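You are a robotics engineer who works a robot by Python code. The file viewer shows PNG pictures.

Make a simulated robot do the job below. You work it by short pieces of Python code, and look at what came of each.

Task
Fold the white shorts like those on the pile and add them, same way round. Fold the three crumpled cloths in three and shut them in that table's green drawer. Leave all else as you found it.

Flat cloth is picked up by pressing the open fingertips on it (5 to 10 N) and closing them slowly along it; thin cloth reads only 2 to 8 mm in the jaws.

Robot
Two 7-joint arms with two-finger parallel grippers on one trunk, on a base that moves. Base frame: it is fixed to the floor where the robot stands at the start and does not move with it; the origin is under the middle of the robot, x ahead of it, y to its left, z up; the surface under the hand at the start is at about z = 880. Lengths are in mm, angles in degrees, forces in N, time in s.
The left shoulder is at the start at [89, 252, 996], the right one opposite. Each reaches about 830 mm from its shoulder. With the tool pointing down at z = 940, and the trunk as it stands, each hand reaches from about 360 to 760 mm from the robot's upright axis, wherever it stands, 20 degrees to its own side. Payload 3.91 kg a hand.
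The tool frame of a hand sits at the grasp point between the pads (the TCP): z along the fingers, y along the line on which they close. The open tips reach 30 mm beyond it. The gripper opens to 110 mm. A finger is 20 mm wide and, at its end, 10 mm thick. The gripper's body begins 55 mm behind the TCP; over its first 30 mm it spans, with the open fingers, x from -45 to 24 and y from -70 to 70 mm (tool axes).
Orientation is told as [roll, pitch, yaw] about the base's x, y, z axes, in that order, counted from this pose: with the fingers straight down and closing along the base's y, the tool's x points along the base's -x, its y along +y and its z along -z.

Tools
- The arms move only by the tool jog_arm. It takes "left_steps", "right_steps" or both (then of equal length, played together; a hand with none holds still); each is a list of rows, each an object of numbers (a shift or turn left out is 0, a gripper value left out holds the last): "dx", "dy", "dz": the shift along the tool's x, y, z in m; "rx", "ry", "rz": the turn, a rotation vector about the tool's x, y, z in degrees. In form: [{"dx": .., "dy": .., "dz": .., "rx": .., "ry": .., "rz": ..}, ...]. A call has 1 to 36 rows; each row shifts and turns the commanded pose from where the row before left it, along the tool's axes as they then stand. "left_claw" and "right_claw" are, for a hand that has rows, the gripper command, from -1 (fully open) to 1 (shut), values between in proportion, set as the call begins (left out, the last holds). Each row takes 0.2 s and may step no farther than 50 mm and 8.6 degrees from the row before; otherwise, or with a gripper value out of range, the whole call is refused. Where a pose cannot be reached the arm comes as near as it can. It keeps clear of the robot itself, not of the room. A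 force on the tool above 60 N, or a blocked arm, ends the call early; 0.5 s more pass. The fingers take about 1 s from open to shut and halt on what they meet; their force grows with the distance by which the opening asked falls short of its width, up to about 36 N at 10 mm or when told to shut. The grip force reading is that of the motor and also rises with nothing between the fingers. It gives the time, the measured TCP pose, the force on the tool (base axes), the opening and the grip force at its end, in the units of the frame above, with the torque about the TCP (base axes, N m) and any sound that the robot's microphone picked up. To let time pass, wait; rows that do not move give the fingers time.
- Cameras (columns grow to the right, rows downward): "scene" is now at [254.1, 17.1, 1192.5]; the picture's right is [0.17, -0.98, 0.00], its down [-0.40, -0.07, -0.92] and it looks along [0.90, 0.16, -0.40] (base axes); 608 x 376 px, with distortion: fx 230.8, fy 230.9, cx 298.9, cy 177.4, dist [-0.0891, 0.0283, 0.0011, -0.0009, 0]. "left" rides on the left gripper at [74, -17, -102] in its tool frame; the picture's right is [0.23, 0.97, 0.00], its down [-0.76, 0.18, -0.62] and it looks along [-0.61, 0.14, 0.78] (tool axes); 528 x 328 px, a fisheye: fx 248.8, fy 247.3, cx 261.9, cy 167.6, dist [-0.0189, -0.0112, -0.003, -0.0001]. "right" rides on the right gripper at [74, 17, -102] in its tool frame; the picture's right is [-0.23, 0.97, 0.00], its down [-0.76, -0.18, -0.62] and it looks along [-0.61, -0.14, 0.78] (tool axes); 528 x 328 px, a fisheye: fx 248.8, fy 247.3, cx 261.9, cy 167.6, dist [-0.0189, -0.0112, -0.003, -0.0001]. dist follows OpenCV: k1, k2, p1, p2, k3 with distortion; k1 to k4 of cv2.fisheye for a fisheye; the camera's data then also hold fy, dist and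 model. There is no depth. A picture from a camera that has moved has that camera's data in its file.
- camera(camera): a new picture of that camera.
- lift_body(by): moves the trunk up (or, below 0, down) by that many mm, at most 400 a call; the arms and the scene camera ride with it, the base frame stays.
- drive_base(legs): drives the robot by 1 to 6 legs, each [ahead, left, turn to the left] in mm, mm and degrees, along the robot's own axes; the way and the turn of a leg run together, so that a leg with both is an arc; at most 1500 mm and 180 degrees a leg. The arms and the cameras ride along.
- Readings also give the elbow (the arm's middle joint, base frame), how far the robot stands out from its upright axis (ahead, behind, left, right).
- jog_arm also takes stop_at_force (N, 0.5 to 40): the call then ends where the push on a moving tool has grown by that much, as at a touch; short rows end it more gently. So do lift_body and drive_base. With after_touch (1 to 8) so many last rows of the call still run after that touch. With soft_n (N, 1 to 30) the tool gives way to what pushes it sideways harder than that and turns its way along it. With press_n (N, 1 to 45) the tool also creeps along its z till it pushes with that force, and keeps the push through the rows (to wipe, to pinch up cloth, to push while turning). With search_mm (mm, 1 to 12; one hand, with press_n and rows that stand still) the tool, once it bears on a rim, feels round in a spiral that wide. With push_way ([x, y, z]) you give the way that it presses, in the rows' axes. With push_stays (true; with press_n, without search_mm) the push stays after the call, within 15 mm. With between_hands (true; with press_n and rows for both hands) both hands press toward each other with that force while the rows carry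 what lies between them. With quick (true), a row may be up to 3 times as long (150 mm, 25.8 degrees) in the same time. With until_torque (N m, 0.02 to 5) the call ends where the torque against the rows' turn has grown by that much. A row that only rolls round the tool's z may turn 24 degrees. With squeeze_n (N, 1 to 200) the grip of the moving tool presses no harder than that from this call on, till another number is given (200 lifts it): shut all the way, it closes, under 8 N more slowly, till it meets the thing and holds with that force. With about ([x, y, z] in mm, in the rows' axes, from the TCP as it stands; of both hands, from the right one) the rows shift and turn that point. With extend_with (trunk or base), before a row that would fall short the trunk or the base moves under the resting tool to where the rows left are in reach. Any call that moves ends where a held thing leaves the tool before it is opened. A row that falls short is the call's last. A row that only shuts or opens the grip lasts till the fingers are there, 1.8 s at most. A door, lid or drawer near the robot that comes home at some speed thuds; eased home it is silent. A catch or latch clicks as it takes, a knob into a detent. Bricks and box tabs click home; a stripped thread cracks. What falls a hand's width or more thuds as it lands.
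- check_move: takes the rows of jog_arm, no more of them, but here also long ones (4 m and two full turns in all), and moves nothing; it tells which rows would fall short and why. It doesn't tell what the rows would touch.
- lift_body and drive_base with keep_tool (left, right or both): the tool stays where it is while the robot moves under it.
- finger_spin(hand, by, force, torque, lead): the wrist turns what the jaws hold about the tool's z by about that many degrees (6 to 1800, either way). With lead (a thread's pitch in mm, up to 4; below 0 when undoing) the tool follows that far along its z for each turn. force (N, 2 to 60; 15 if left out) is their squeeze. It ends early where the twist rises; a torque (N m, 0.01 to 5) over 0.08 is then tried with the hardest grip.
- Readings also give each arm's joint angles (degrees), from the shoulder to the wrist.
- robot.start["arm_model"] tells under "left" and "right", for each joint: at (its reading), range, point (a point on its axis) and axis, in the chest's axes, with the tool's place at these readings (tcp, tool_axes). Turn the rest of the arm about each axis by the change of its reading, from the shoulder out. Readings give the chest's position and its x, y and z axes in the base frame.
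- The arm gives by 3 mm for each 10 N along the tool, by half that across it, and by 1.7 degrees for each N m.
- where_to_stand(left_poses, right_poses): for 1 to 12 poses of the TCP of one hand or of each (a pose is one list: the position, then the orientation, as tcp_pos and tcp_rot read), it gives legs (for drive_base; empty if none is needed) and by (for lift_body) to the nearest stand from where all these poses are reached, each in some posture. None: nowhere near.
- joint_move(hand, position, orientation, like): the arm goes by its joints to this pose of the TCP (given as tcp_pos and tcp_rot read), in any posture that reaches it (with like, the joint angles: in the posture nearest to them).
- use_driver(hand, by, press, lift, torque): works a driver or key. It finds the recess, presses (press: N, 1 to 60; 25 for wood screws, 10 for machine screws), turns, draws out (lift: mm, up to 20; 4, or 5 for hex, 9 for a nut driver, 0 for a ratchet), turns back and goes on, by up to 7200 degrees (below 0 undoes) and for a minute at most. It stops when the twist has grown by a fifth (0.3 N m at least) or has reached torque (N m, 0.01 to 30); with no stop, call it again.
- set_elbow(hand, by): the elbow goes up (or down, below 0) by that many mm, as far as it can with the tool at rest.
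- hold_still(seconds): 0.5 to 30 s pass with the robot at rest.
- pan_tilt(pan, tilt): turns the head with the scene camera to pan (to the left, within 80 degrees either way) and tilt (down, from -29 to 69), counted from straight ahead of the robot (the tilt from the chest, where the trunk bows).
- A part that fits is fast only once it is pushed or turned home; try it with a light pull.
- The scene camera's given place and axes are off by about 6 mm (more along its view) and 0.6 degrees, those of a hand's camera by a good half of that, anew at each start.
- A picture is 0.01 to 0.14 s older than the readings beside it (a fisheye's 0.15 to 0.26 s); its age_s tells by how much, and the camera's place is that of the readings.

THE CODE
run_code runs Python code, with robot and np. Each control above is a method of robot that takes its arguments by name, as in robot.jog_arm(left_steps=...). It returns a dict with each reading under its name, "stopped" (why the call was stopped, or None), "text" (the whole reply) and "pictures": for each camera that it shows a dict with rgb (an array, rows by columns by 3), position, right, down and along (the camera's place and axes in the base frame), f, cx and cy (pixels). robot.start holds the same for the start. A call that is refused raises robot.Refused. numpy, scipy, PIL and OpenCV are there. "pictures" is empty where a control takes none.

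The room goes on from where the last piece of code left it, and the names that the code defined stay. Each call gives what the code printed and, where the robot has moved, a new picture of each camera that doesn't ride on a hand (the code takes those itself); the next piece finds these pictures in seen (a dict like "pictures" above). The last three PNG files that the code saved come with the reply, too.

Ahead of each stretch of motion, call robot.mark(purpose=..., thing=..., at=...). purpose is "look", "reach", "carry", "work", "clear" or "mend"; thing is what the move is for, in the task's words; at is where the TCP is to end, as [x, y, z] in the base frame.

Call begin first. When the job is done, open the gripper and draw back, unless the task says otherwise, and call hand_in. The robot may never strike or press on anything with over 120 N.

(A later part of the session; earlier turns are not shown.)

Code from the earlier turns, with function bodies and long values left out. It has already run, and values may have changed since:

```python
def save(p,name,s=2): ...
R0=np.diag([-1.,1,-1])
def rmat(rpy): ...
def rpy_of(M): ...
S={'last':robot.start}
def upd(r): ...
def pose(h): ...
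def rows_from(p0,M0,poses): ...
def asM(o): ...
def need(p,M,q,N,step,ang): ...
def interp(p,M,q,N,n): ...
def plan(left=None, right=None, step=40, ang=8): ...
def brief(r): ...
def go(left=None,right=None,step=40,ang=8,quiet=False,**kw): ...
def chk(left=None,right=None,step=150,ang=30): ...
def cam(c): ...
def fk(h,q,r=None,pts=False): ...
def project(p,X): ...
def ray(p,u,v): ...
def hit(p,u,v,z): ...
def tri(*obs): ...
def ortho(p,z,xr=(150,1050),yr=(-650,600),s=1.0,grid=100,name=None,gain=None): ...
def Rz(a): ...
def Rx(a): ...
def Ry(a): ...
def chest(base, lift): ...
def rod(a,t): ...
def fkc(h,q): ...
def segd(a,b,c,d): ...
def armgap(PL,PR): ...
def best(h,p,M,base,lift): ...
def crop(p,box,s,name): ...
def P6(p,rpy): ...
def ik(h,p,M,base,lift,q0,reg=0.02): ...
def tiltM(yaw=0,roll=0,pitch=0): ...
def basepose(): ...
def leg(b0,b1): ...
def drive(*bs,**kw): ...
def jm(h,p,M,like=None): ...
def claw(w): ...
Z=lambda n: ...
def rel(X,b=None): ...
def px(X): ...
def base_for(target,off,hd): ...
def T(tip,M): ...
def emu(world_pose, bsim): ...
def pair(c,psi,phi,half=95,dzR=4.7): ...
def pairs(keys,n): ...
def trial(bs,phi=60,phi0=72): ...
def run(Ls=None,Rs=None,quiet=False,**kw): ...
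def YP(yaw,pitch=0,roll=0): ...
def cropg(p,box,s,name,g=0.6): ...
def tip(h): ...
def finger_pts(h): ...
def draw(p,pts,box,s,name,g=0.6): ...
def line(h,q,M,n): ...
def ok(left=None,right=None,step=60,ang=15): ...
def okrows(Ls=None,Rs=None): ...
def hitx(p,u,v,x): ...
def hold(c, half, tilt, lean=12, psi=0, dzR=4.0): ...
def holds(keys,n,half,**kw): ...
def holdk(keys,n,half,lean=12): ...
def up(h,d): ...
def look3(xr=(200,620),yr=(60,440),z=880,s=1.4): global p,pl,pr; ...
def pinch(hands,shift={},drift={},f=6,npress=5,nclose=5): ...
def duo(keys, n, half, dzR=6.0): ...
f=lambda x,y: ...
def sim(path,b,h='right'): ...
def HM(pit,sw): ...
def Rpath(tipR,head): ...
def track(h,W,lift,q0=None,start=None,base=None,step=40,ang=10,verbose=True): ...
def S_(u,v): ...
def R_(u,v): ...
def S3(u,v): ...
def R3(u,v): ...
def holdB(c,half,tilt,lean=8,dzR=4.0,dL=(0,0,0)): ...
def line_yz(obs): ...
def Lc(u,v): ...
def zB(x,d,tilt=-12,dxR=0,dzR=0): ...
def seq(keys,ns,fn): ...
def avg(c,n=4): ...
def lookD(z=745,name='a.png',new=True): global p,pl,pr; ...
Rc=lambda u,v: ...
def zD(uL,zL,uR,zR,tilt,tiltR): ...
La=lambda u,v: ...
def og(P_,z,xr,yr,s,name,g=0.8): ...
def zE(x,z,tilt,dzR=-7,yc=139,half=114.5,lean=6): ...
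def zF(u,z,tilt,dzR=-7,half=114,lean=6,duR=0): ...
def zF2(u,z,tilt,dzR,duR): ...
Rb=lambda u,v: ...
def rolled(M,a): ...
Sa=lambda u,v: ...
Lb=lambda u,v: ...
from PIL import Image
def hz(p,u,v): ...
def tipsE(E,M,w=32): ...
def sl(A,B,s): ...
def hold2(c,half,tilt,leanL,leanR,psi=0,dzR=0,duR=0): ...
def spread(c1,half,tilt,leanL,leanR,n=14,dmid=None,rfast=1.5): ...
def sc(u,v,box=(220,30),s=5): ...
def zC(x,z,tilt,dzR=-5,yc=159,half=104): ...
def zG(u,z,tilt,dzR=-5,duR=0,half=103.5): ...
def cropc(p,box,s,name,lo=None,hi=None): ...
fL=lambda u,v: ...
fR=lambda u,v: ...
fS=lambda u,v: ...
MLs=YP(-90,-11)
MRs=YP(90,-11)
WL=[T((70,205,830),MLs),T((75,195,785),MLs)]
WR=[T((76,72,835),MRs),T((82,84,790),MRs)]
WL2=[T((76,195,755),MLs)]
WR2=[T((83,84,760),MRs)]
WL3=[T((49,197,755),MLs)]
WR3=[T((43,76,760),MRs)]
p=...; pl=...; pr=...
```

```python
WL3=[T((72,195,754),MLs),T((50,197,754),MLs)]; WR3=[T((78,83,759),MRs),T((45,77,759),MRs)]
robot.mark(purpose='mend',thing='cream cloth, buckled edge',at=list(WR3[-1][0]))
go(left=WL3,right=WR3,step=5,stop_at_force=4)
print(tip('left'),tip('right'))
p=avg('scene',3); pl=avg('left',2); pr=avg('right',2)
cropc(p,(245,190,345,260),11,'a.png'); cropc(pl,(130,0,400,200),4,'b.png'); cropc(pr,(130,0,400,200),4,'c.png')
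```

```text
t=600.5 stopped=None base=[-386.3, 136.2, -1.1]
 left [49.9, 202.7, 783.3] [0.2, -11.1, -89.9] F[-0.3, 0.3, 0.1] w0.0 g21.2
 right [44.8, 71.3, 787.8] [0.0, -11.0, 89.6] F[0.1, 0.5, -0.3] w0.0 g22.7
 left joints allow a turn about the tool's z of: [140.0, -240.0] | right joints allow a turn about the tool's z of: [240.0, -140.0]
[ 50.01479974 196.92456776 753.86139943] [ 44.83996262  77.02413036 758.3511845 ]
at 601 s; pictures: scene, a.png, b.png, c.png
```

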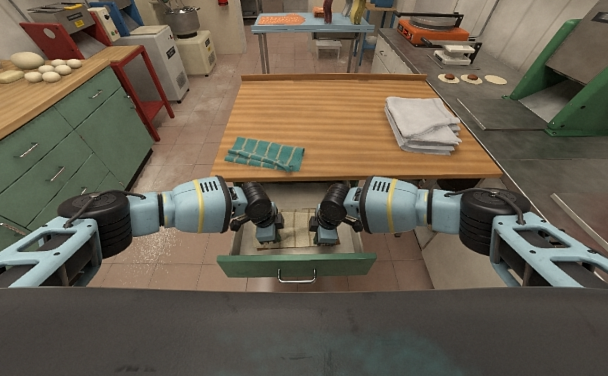

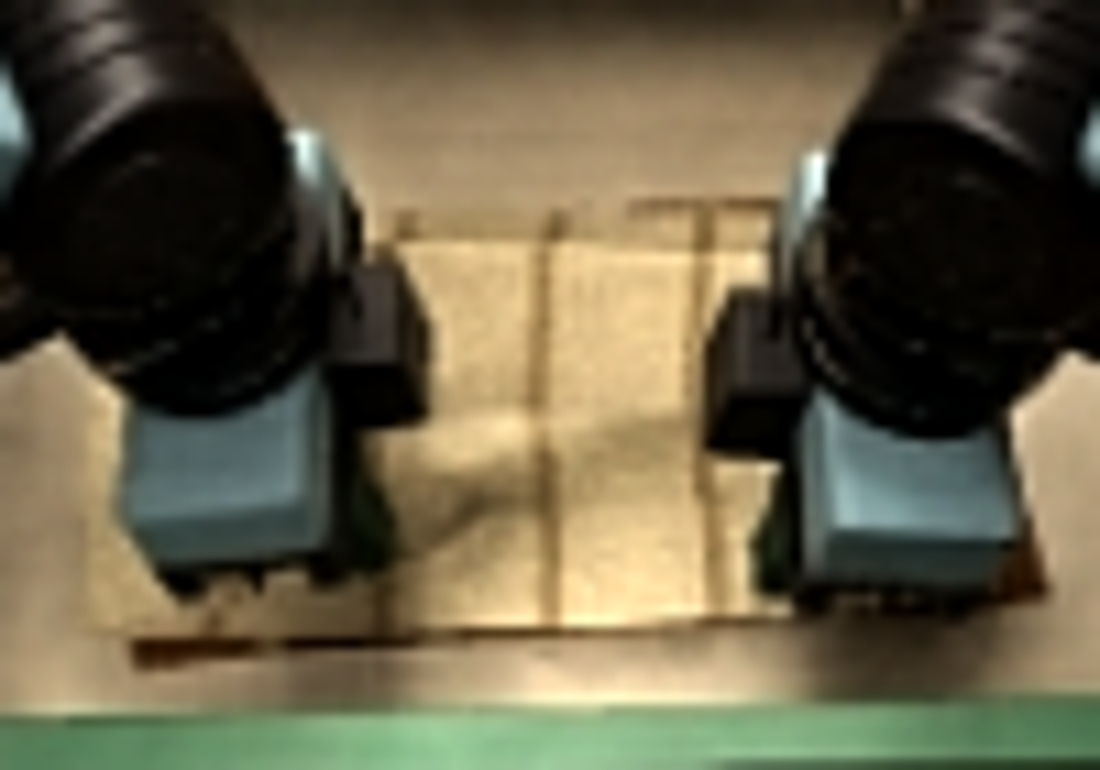

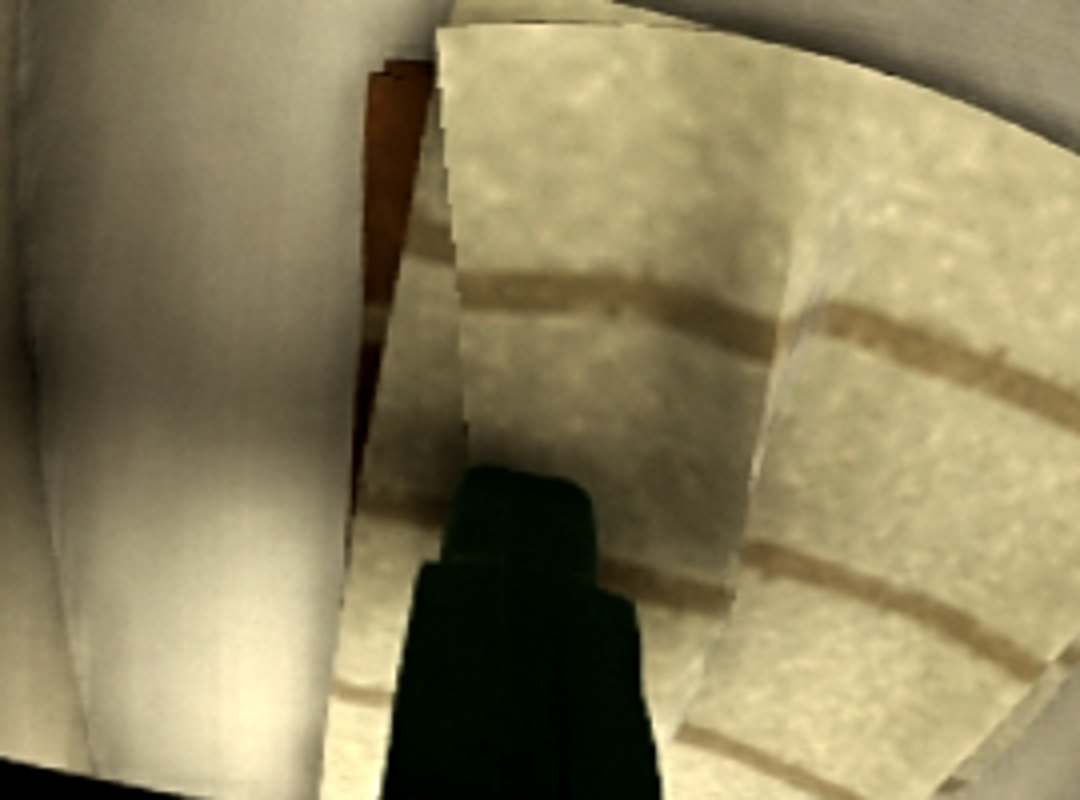

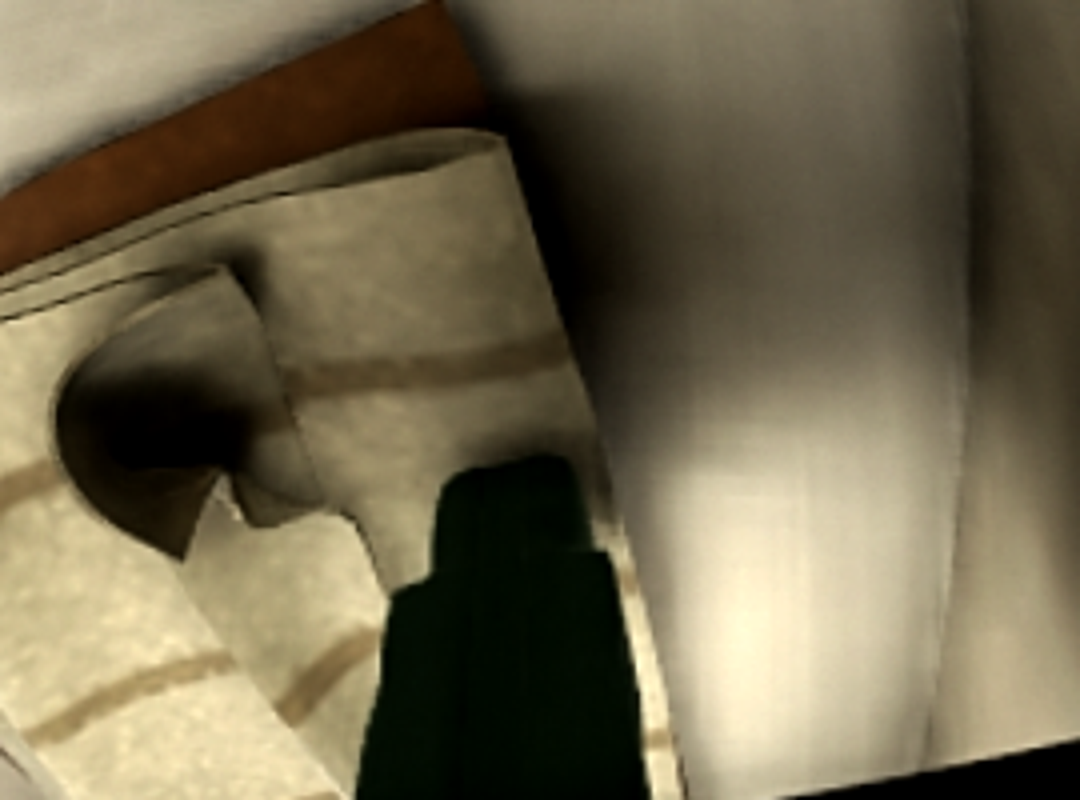

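```python
def recam(pc,h,q2,M2):
    q,M=pose(h); d=dict(pc); Rr=M2@M.T
    d['position']=np.array(q2)+Rr@(pc['position']-q)
    for k in ('right','down','along'): d[k]=Rr@pc[k]
    return d
pr0=recam(pr,'right',[51.9,43.8,945.2],rmat([-3.6,-21.9,91.5]))
f0=lambda u,v:(pr0,*sc(u,v,(130,0),6)); f1=lambda u,v:(pr,*sc(u,v,(130,0),4))
for nm,o in [('kink',(f0(575,172),f1(185,560))),('corner',(f0(597,135),f1(220,475))),('ear',(f0(690,185),f1(345,512))),('notch',(f0(622,182),f1(255,525))),('apex',(f0(492,70),f1(55,410))),('crest s4',(f0(612,355),f1(285,715))),('lowfold s5',(f0(652,72),f1(285,385))),('fold1 s5',(f0(868,52),f1(570,350))),('L3 s5',(f0(490,128),f1(50,478))),('L3 s4',(f0(580,322),f1(232,660)))]:
    X,e=tri(*o); print(nm,X.round(),e)
```

```text
kink [ 86.  50. 781.] [np.float64(0.7), np.float64(0.7)]
corner [ 85.  52. 762.] [np.float64(0.1), np.float64(0.1)]
ear [ 74.  72. 752.] [np.float64(0.5), np.float64(0.5)]
notch [ 84.  63. 762.] [np.float64(0.6), np.float64(0.6)]
apex [ 95.  28. 773.] [np.float64(0.6), np.float64(0.6)]
crest s4 [ 95.  99. 767.] [np.float64(0.5), np.float64(0.5)]
lowfold s5 [ 73.  45. 753.] [np.float64(0.1), np.float64(0.1)]
fold1 s5 [ 34.  50. 755.] [np.float64(1.0), np.float64(1.0)]
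L3 s5 [ 98.  36. 778.] [np.float64(1.7), np.float64(1.7)]
L3 s4 [102.  93. 759.] [np.float64(1.4), np.float64(1.4)]
at 601 s; pictures: none, as the robot has not moved
```

```python
WL=[T((52,200,785),MLs),T((60,225,825),MLs),T((70,245,850),MLs),T((75,255,865),MLs)]
WR=[T((48,74,790),MRs),T((70,64,803),MRs),T((85,58,797),MRs),T((85,58,766),MRs)]
if ok(left=WL,right=WR):
    robot.mark(purpose='mend',thing='cream cloth, buckled edge',at=list(WR[-1][0]))
    go(left=WL[:1],right=WR[:1],step=16,quiet=True)
    go(left=WL[1:],right=WR[1:],step=10,left_claw=claw(30),right_claw=claw(42))
    print(tip('left'),tip('right'))
    p=avg('scene',3); pl=avg('left',2); pr=avg('right',2)
    cropc(p,(245,190,345,260),11,'a.png'); cropc(pl,(130,0,400,200),4,'b.png'); cropg(pr,(130,0,400,200),4,'c.png')
```

```text
t=604.4 stopped=None base=[-386.3, 136.2, -1.1]
 left [75.5, 261.4, 894.9] [-0.2, -11.0, -90.2] F[-0.3, 0.4, 0.1] w30.0 g0.0
 right [85.7, 52.1, 796.0] [-0.2, -11.0, 90.2] F[-0.1, 0.2, -0.2] w41.8 g0.0
 left joints allow a turn about the tool's z of: [140.0, -210.0] | right joints allow a turn about the tool's z of: [210.0, -130.0]
[ 75.37529979 255.67616543 865.45136391] [ 85.7847376   57.82456565 766.55136391]
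at 604 s; pictures: scene, a.png, b.png, c.png
```

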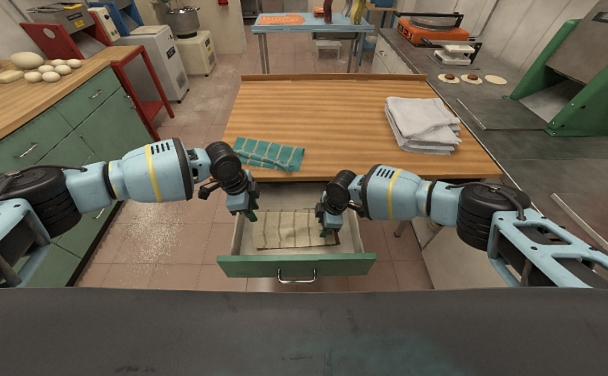

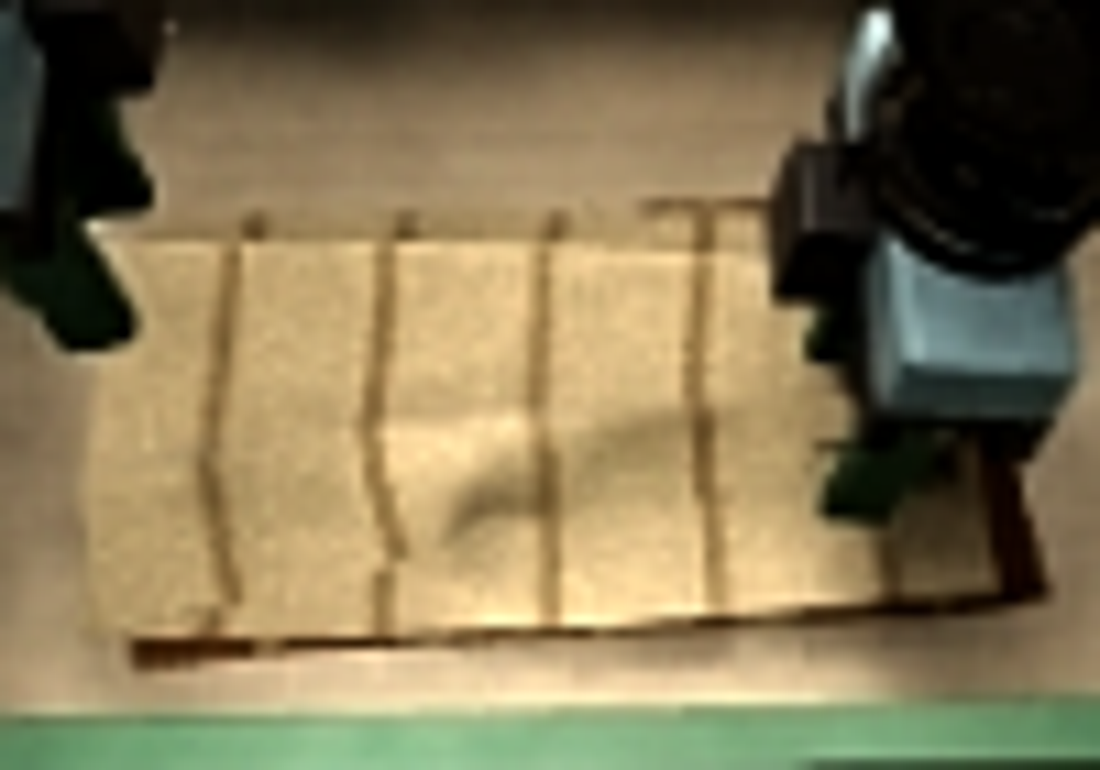

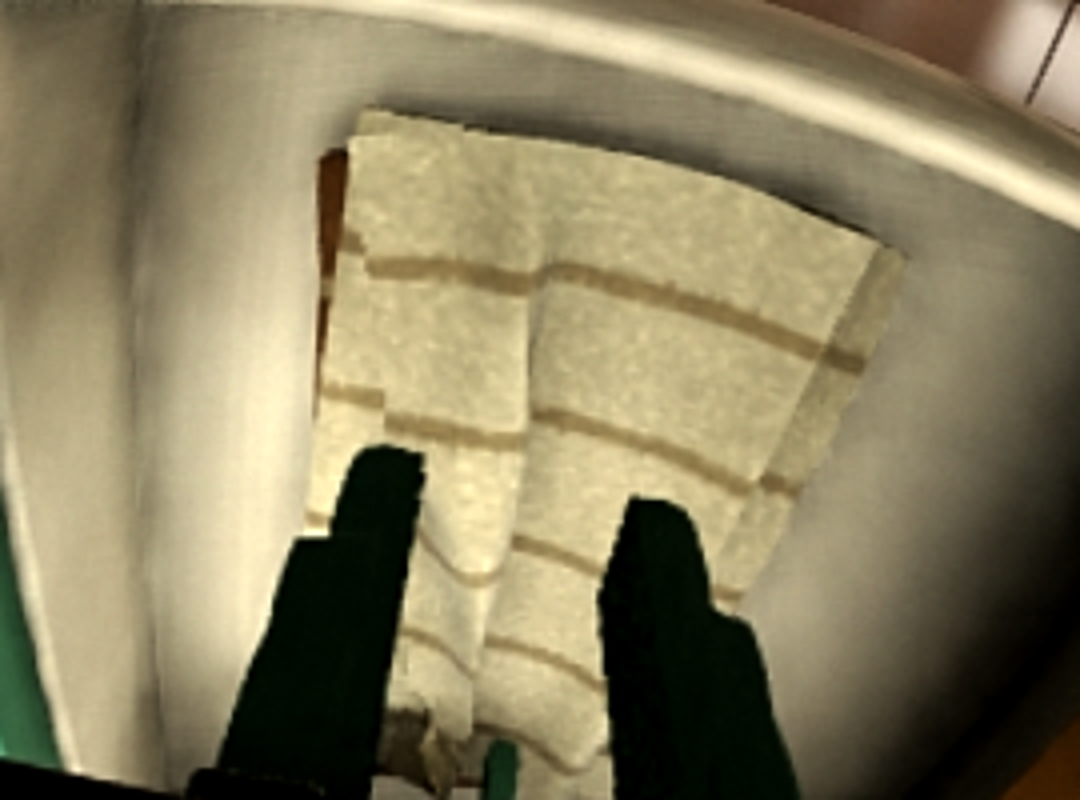

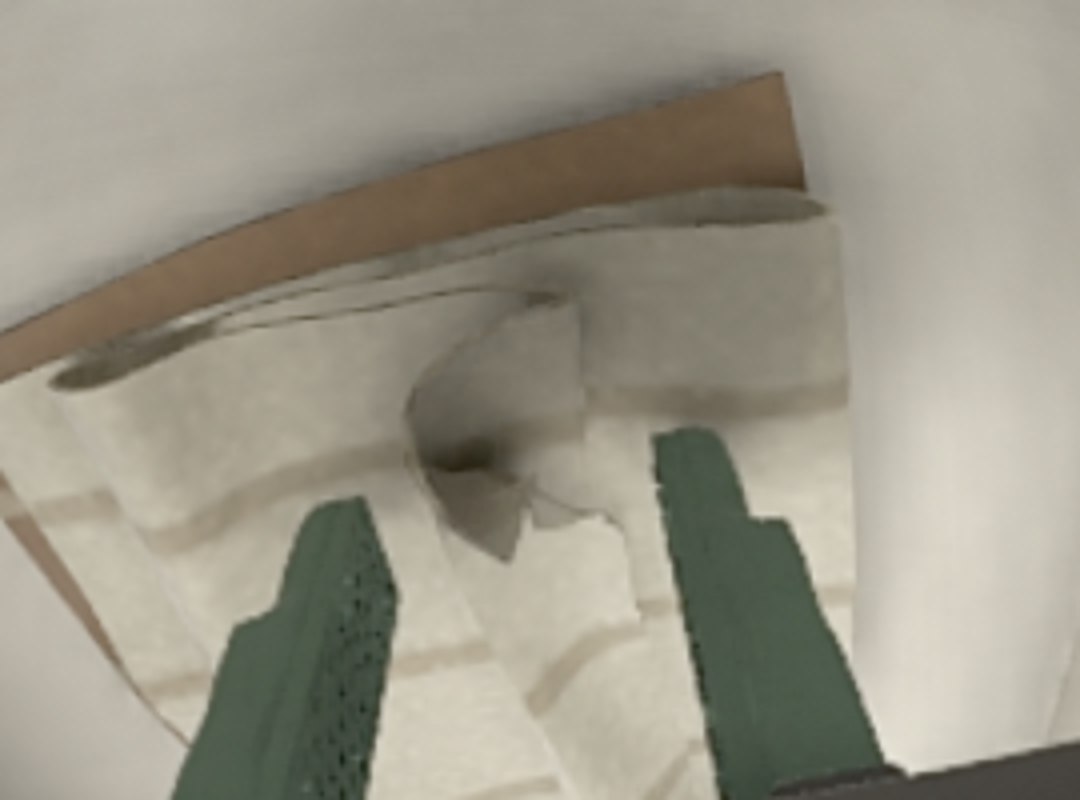

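```python
WR=[T((82,57,777),MRs),T((62,52,780),MRs),T((44,47,776),MRs)]
if ok(right=WR):
    robot.mark(purpose='mend',thing='cream cloth, buckled edge',at=list(WR[-1][0]))
    r=upd(robot.jog_arm(right_steps=Z(3),right_claw=1,squeeze_n=12)); brief(r)
    if r['right_opening']>1.2 if 'right_opening' in r else True:
        go(right=WR,step=6)
    print(tip('left'),tip('right'))
    p=avg('scene',3); pl=avg('left',2); pr=avg('right',2)
    cropc(p,(245,190,345,260),11,'a.png'); cropc(pl,(130,0,400,200),4,'b.png'); cropg(pr,(130,0,400,200),4,'c.png')
```

```text
t=607.1 stopped=None base=[-386.3, 136.2, -1.1]
 left [75.5, 261.2, 894.9] [-0.2, -11.0, -90.2] F[-0.3, 0.2, 0.0] w30.0 g0.1
 right [85.7, 52.3, 796.0] [-0.3, -11.0, 90.2] F[0.0, 0.2, -0.1] w11.2 g11.6
 right joints allow a turn about the tool's z of: [210.0, -130.0]
t=609.5 stopped=None base=[-386.3, 136.2, -1.1]
 left [75.4, 261.3, 894.9] [-0.2, -11.0, -90.2] F[-0.3, 0.1, 0.0] w30.0 g0.1
 right [43.9, 41.6, 806.0] [0.1, -11.0, 89.7] F[-0.1, 0.3, -0.2] w11.2 g11.6
 right joints allow a turn about the tool's z of: [240.0, -140.0]
[ 75.27529979 255.57616543 865.45136391] [ 43.87761289  47.32445683 776.55122935]
at 610 s; pictures: scene, a.png, b.png, c.png
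```

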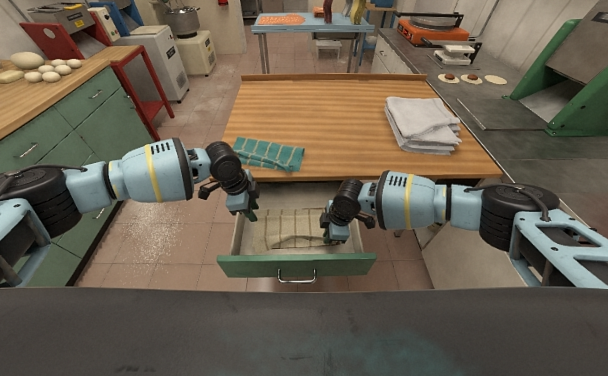

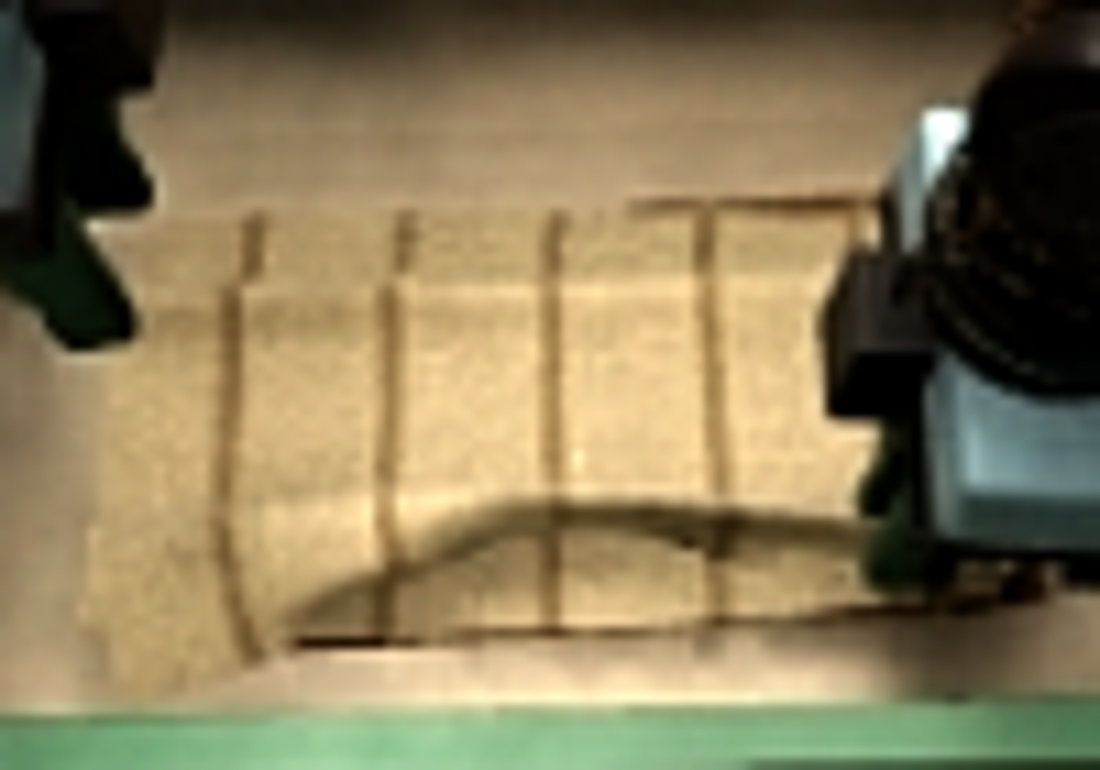

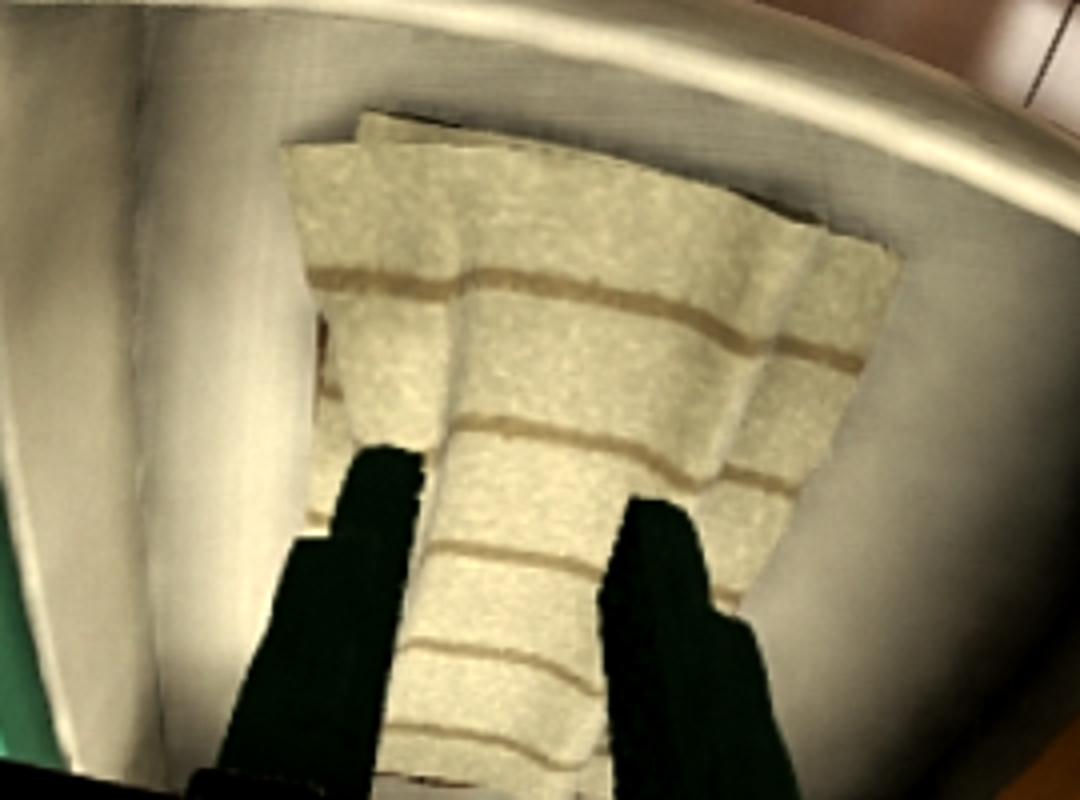

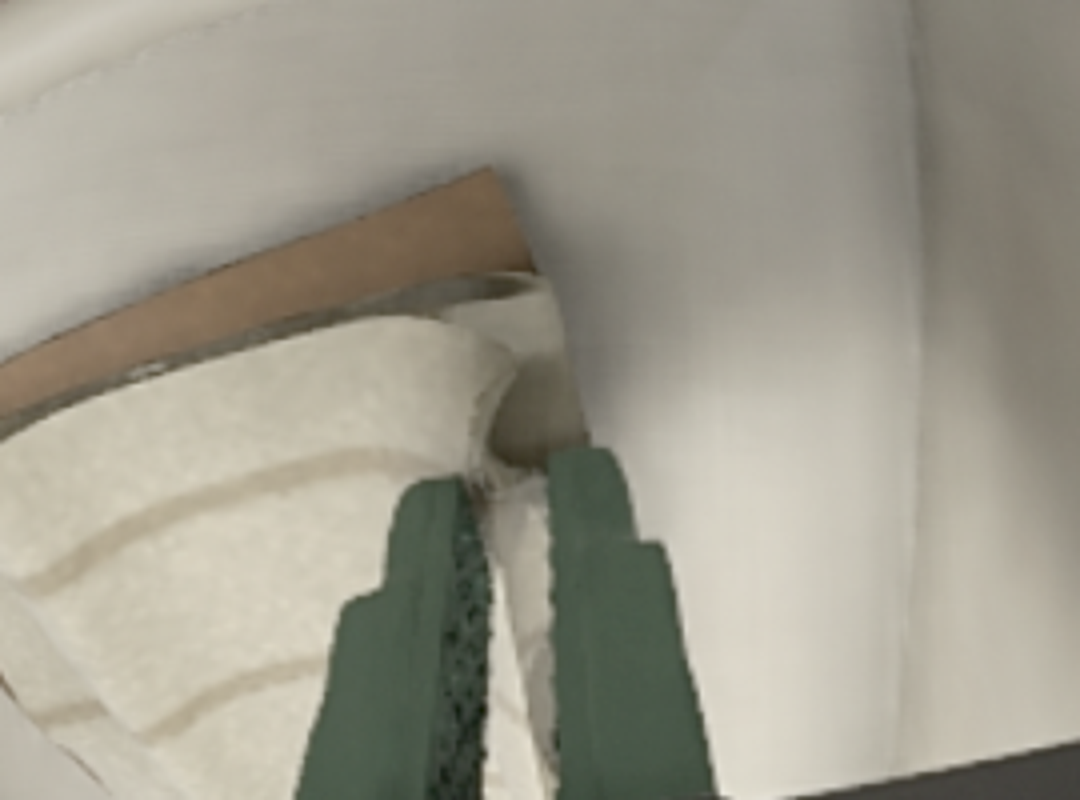

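```python
WR=[T((60,49,792),MRs),T((85,52,803),MRs),T((108,54,803),MRs)]
if ok(right=WR):
    robot.mark(purpose='mend',thing='cream cloth, far fold',at=list(WR[-1][0]))
    go(right=WR,step=7)
    print(tip('left'),tip('right'))
    p=avg('scene',3); pl=avg('left',2); pr=avg('right',2)
    cropc(p,(245,190,345,260),11,'a.png'); cropc(pl,(130,0,400,220),4,'b.png'); cropg(pr,(100,0,400,220),4,'c.png')
```

```text
t=612.2 stopped=None base=[-386.3, 136.2, -1.1]
 left [75.5, 261.3, 894.8] [-0.2, -11.0, -90.2] F[-0.3, 0.2, 0.0] w30.0 g0.0
 right [107.3, 49.0, 832.7] [0.2, -11.1, 90.2] F[-0.1, 0.3, -0.3] w11.2 g11.6
 right joints allow a turn about the tool's z of: [210.0, -130.0]
[ 75.37529979 255.57616543 865.35136391] [107.17512041  54.77522308 803.26139943]
at 612 s; pictures: scene, a.png, b.png, c.png
```

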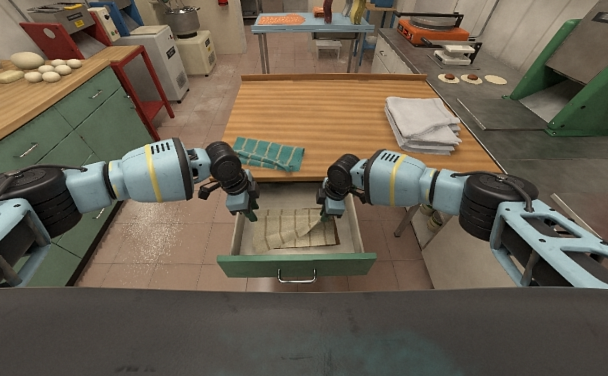

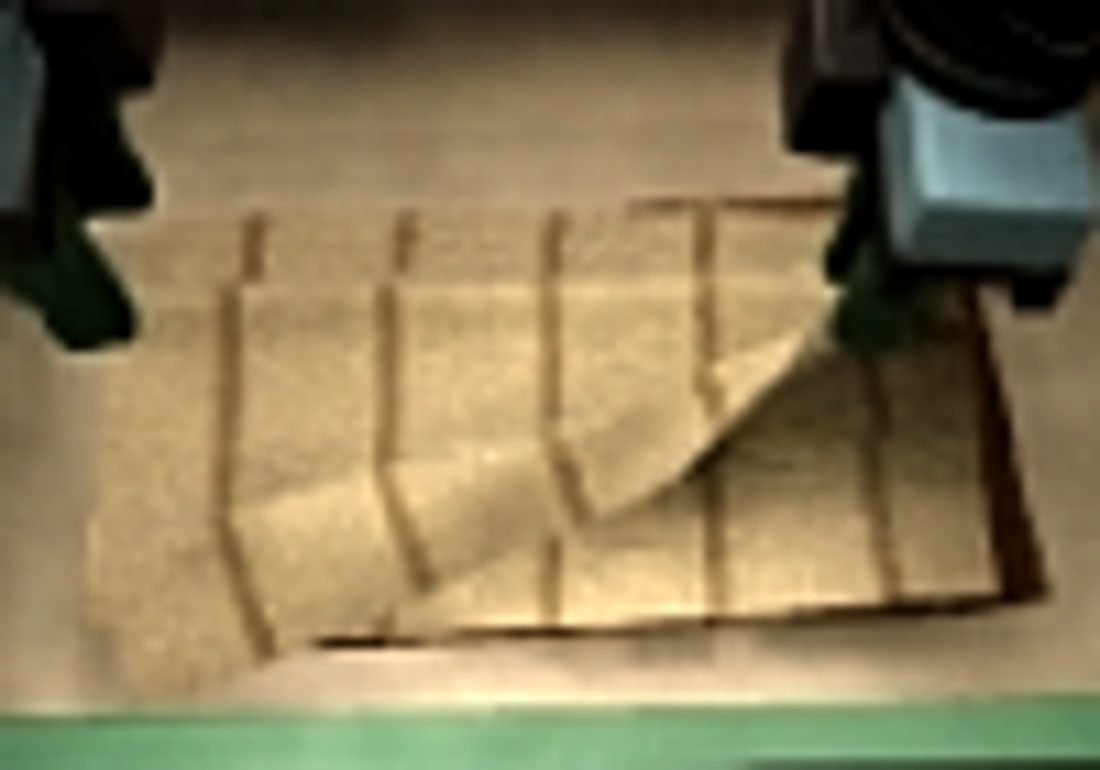

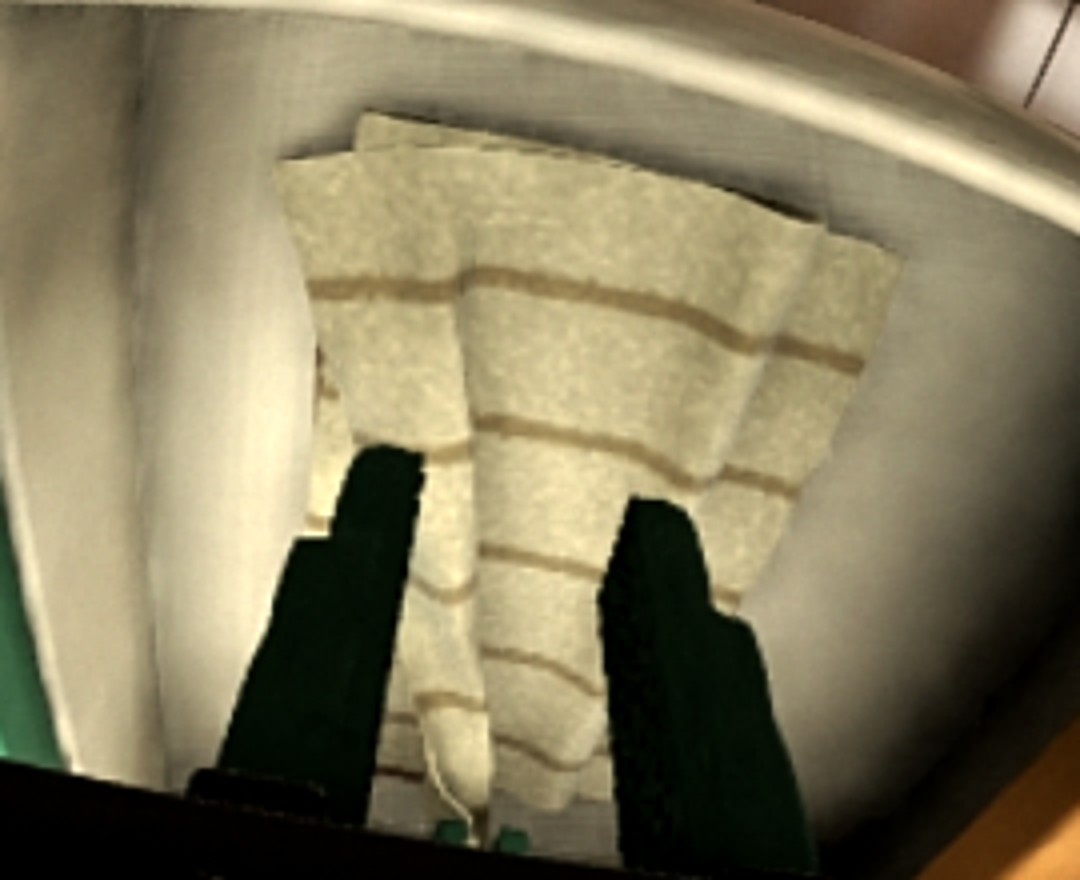

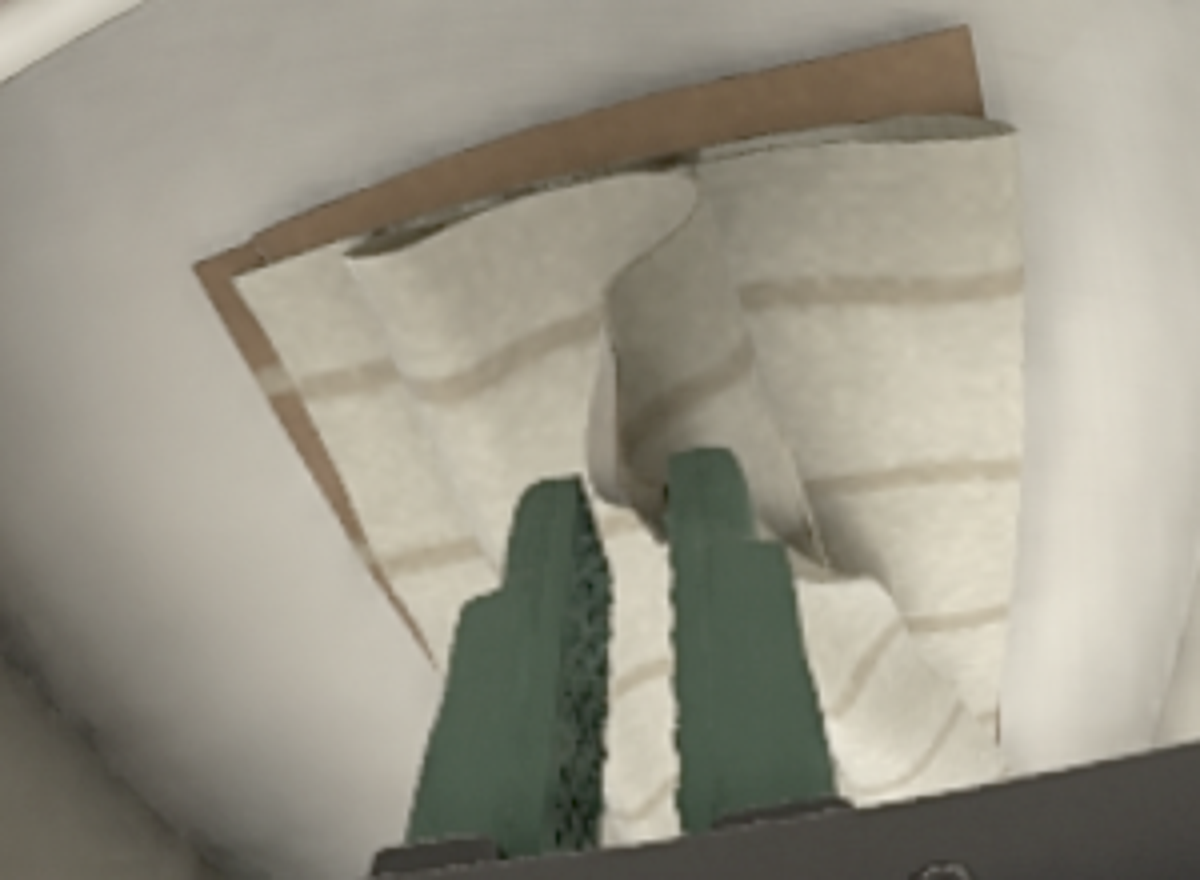

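```python
MRt=Ry(-14)@Rz(60)@R0
WR=[T((108,70,880),YP(90,-10)),T((100,95,1000),Ry(-4)@YP(88,-6)),T((100,110,1150),Ry(-8)@YP(80,-3)),T((100,105,1290),Ry(-12)@YP(70,0)),T((95,80,1480),MRt)]
WL=[T((70,265,900),YP(-90,-15)),T((65,275,950),YP(-90,-25)),T((60,280,1000),YP(-90,-45)),T((55,275,1030),YP(-90,-70)),T((50,260,1040),YP(-90,-95))]
print(ok(left=WL,right=WR))
track('left',WL+[T((60,150,1035),YP(-90,-125)),T((90,90,1050),YP(-90,-130))],252);
```

```text
True
[ 70. 273. 929.] err 0.0 [ 83.  42. -84. 104.  78. -72. -28.] wrist [  70.  322. 1112.] elbow [ -93.  581. 1149.]
[ 65. 288. 977.] err 0.0 [ 82.  49. -77. 108.  87. -69. -34.] wrist [  65.  368. 1149.] elbow [-119.  615. 1159.]
[  60.  301. 1021.] err 0.0 [ 66.  55. -55. 109. 101. -65. -48.] wrist [  60.  436. 1156.] elbow [-168.  642. 1126.]
[  55.  303. 1040.] err 0.0 [ 39.  43. -22. 105. 111. -71. -62.] wrist [  55.  482. 1105.] elbow [-218.  606. 1032.]
[  50.  290. 1037.] err 0.0 [ 28.  26.  -8.  98. 120. -77. -75.] wrist [  50.  479. 1021.] elbow [-249.  527.  962.]
[  60.  175. 1018.] err 0.0 [ 29.   3. -12.  79. 131. -79. -96.] wrist [ 60. 330. 909.] elbow [-241.  395.  933.]
[  90.  113. 1031.] err 0.0 [  37.   -4.  -17.   66.  134.  -78. -104.] wrist [ 90. 259. 909.] elbow [-201.  352.  951.]
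at 612 s; pictures: scene
```

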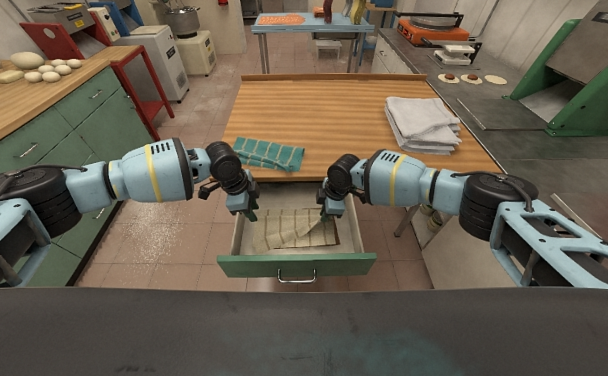

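```python
MRt=Ry(-14)@Rz(-15)@R0
WR=[T((108,70,880),YP(90,-10)),T((100,95,1000),Ry(-4)@YP(90,-6)),T((100,110,1130),Ry(-8)@YP(88,-3)),T((100,110,1240),Ry(-12)@YP(80,0)),T((95,80,1480),MRt)]
if ok(left=WL,right=WR):
    robot.mark(purpose='mend',thing='cream cloth, lift out to refold',at=list(WR[-1][0]))
    go(left=WL[:4],right=WR[:4],step=25)
    p=cam('scene'); cropg(p,(220,30,390,280),4,'c.png',0.7)
    if S['last']['right_opening']>1.2:
        go(left=WL[4:],right=WR[4:],step=18,ang=6)
        robot.hold_still(seconds=4)
    p=avg('scene',3); pl=avg('left',2); pr=avg('right',2)
    cropg(p,(220,0,390,280),4,'a.png',0.7); cropg(pl,(0,0,528,328),2,'b.png',0.7)
```

```text
t=616.9 stopped=None base=[-386.3, 136.3, -1.1]
 left [55.1, 302.9, 1039.8] [-0.1, -70.0, -89.6] F[-0.6, 0.4, -0.1] w30.0 g0.0
 right [92.7, 111.1, 1268.5] [-12.1, -2.0, 80.3] F[0.0, 0.7, -0.4] w11.0 g11.4
 left joints allow a turn about the tool's z of: [100.0, -270.0] | right joints allow a turn about the tool's z of: [200.0, -160.0]
Traceback (most recent call last):
  File "code208", line 7, in <module>
    if S['last']['right_opening']>1.2:
       ~~~~~~~~~^^^^^^^^^^^^^^^^^
KeyError: 'right_opening'
at 618 s; pictures: scene, c.png
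```

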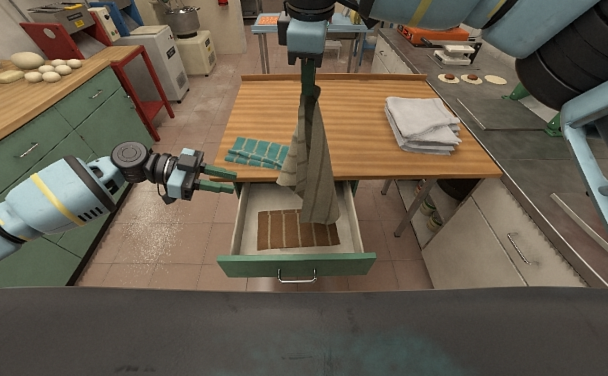

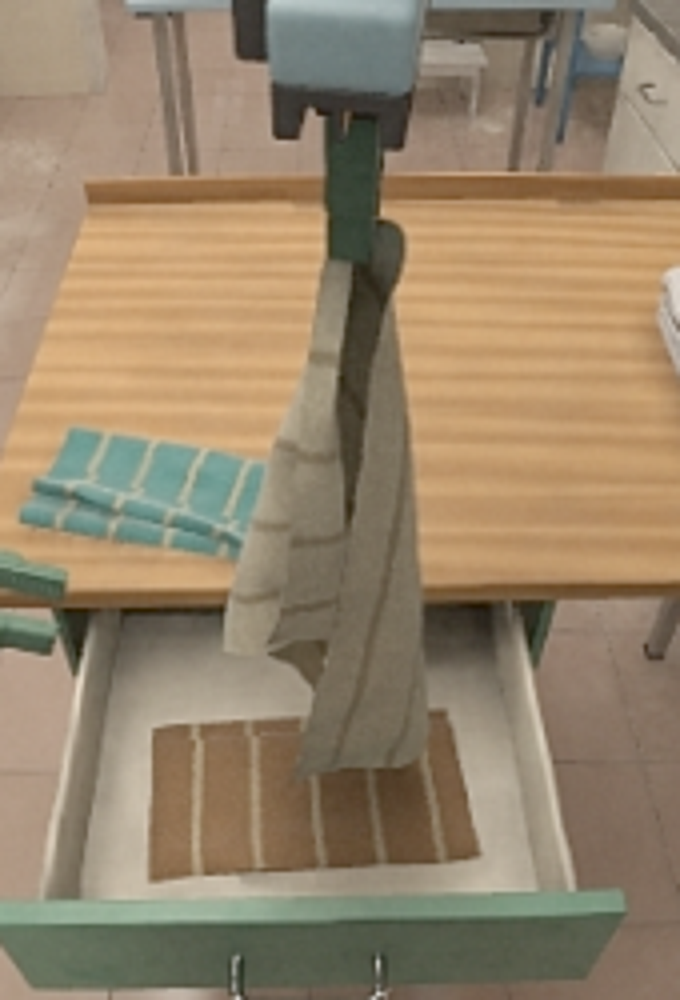

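```python
print([k for k in S['last'].keys()])
robot.mark(purpose='mend',thing='cream cloth, lift out to refold',at=list(WR[-1][0]))
go(left=WL[4:],right=WR[4:],step=18,ang=6)
robot.hold_still(seconds=5)
p=avg('scene',3); pl=avg('left',2); pr=avg('right',2)
cropg(p,(220,0,390,220),5,'a.png',0.7); cropg(pl,(0,0,528,328),2,'b.png',0.7); cropg(pr,(0,0,528,328),2,'c.png',0.7)
```

```text
['stopped', 'text', 'time', 'left_tcp_pos', 'left_tcp_rot', 'left_contact_force', 'left_torque', 'left_grip_width', 'left_grip_force', 'left_joint angles', 'left_elbow', 'right_tcp_pos', 'right_tcp_rot', 'right_contact_force', 'right_torque', 'right_grip_width', 'right_grip_force', 'right_joint angles', 'right_elbow', "left joints allow a turn about the tool's z of", "right joints allow a turn about the tool's z of", 'trunk travel left (down, up)', 'robot x, y, heading', 'stands out', 'chest position', 'chest axes', 'head pan, tilt', 'pictures']
t=621.8 stopped=stopped in row 16 (right hand): the held thing left the tool; the commanded pose is now the measured one base=[-386.3, 136.2, -1.1]
 left [50.3, 290.5, 1036.8] [-178.4, -85.1, 88.3] F[-1.1, 0.3, 0.1] w30.0 g0.0
 right [88.7, 81.8, 1503.8] [2.9, -13.5, -13.4] F[-0.1, 0.4, -0.5] w0.0 g0.1
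 right hand out of reach, approached as far as the arm can: row 16 (row 16: joint 6 at its end (1 is at the shoulder); short by 5.0 mm and 2.0 degrees) | left joints allow a turn about the tool's z of: [100.0, -270.0] | right joints allow a turn about the tool's z of: [20.0, -210.0] | stopped in row 16 (right hand): the held thing left the tool; the commanded pose is now the measured one
at 627 s; pictures: scene, a.png, b.png, c.png
```

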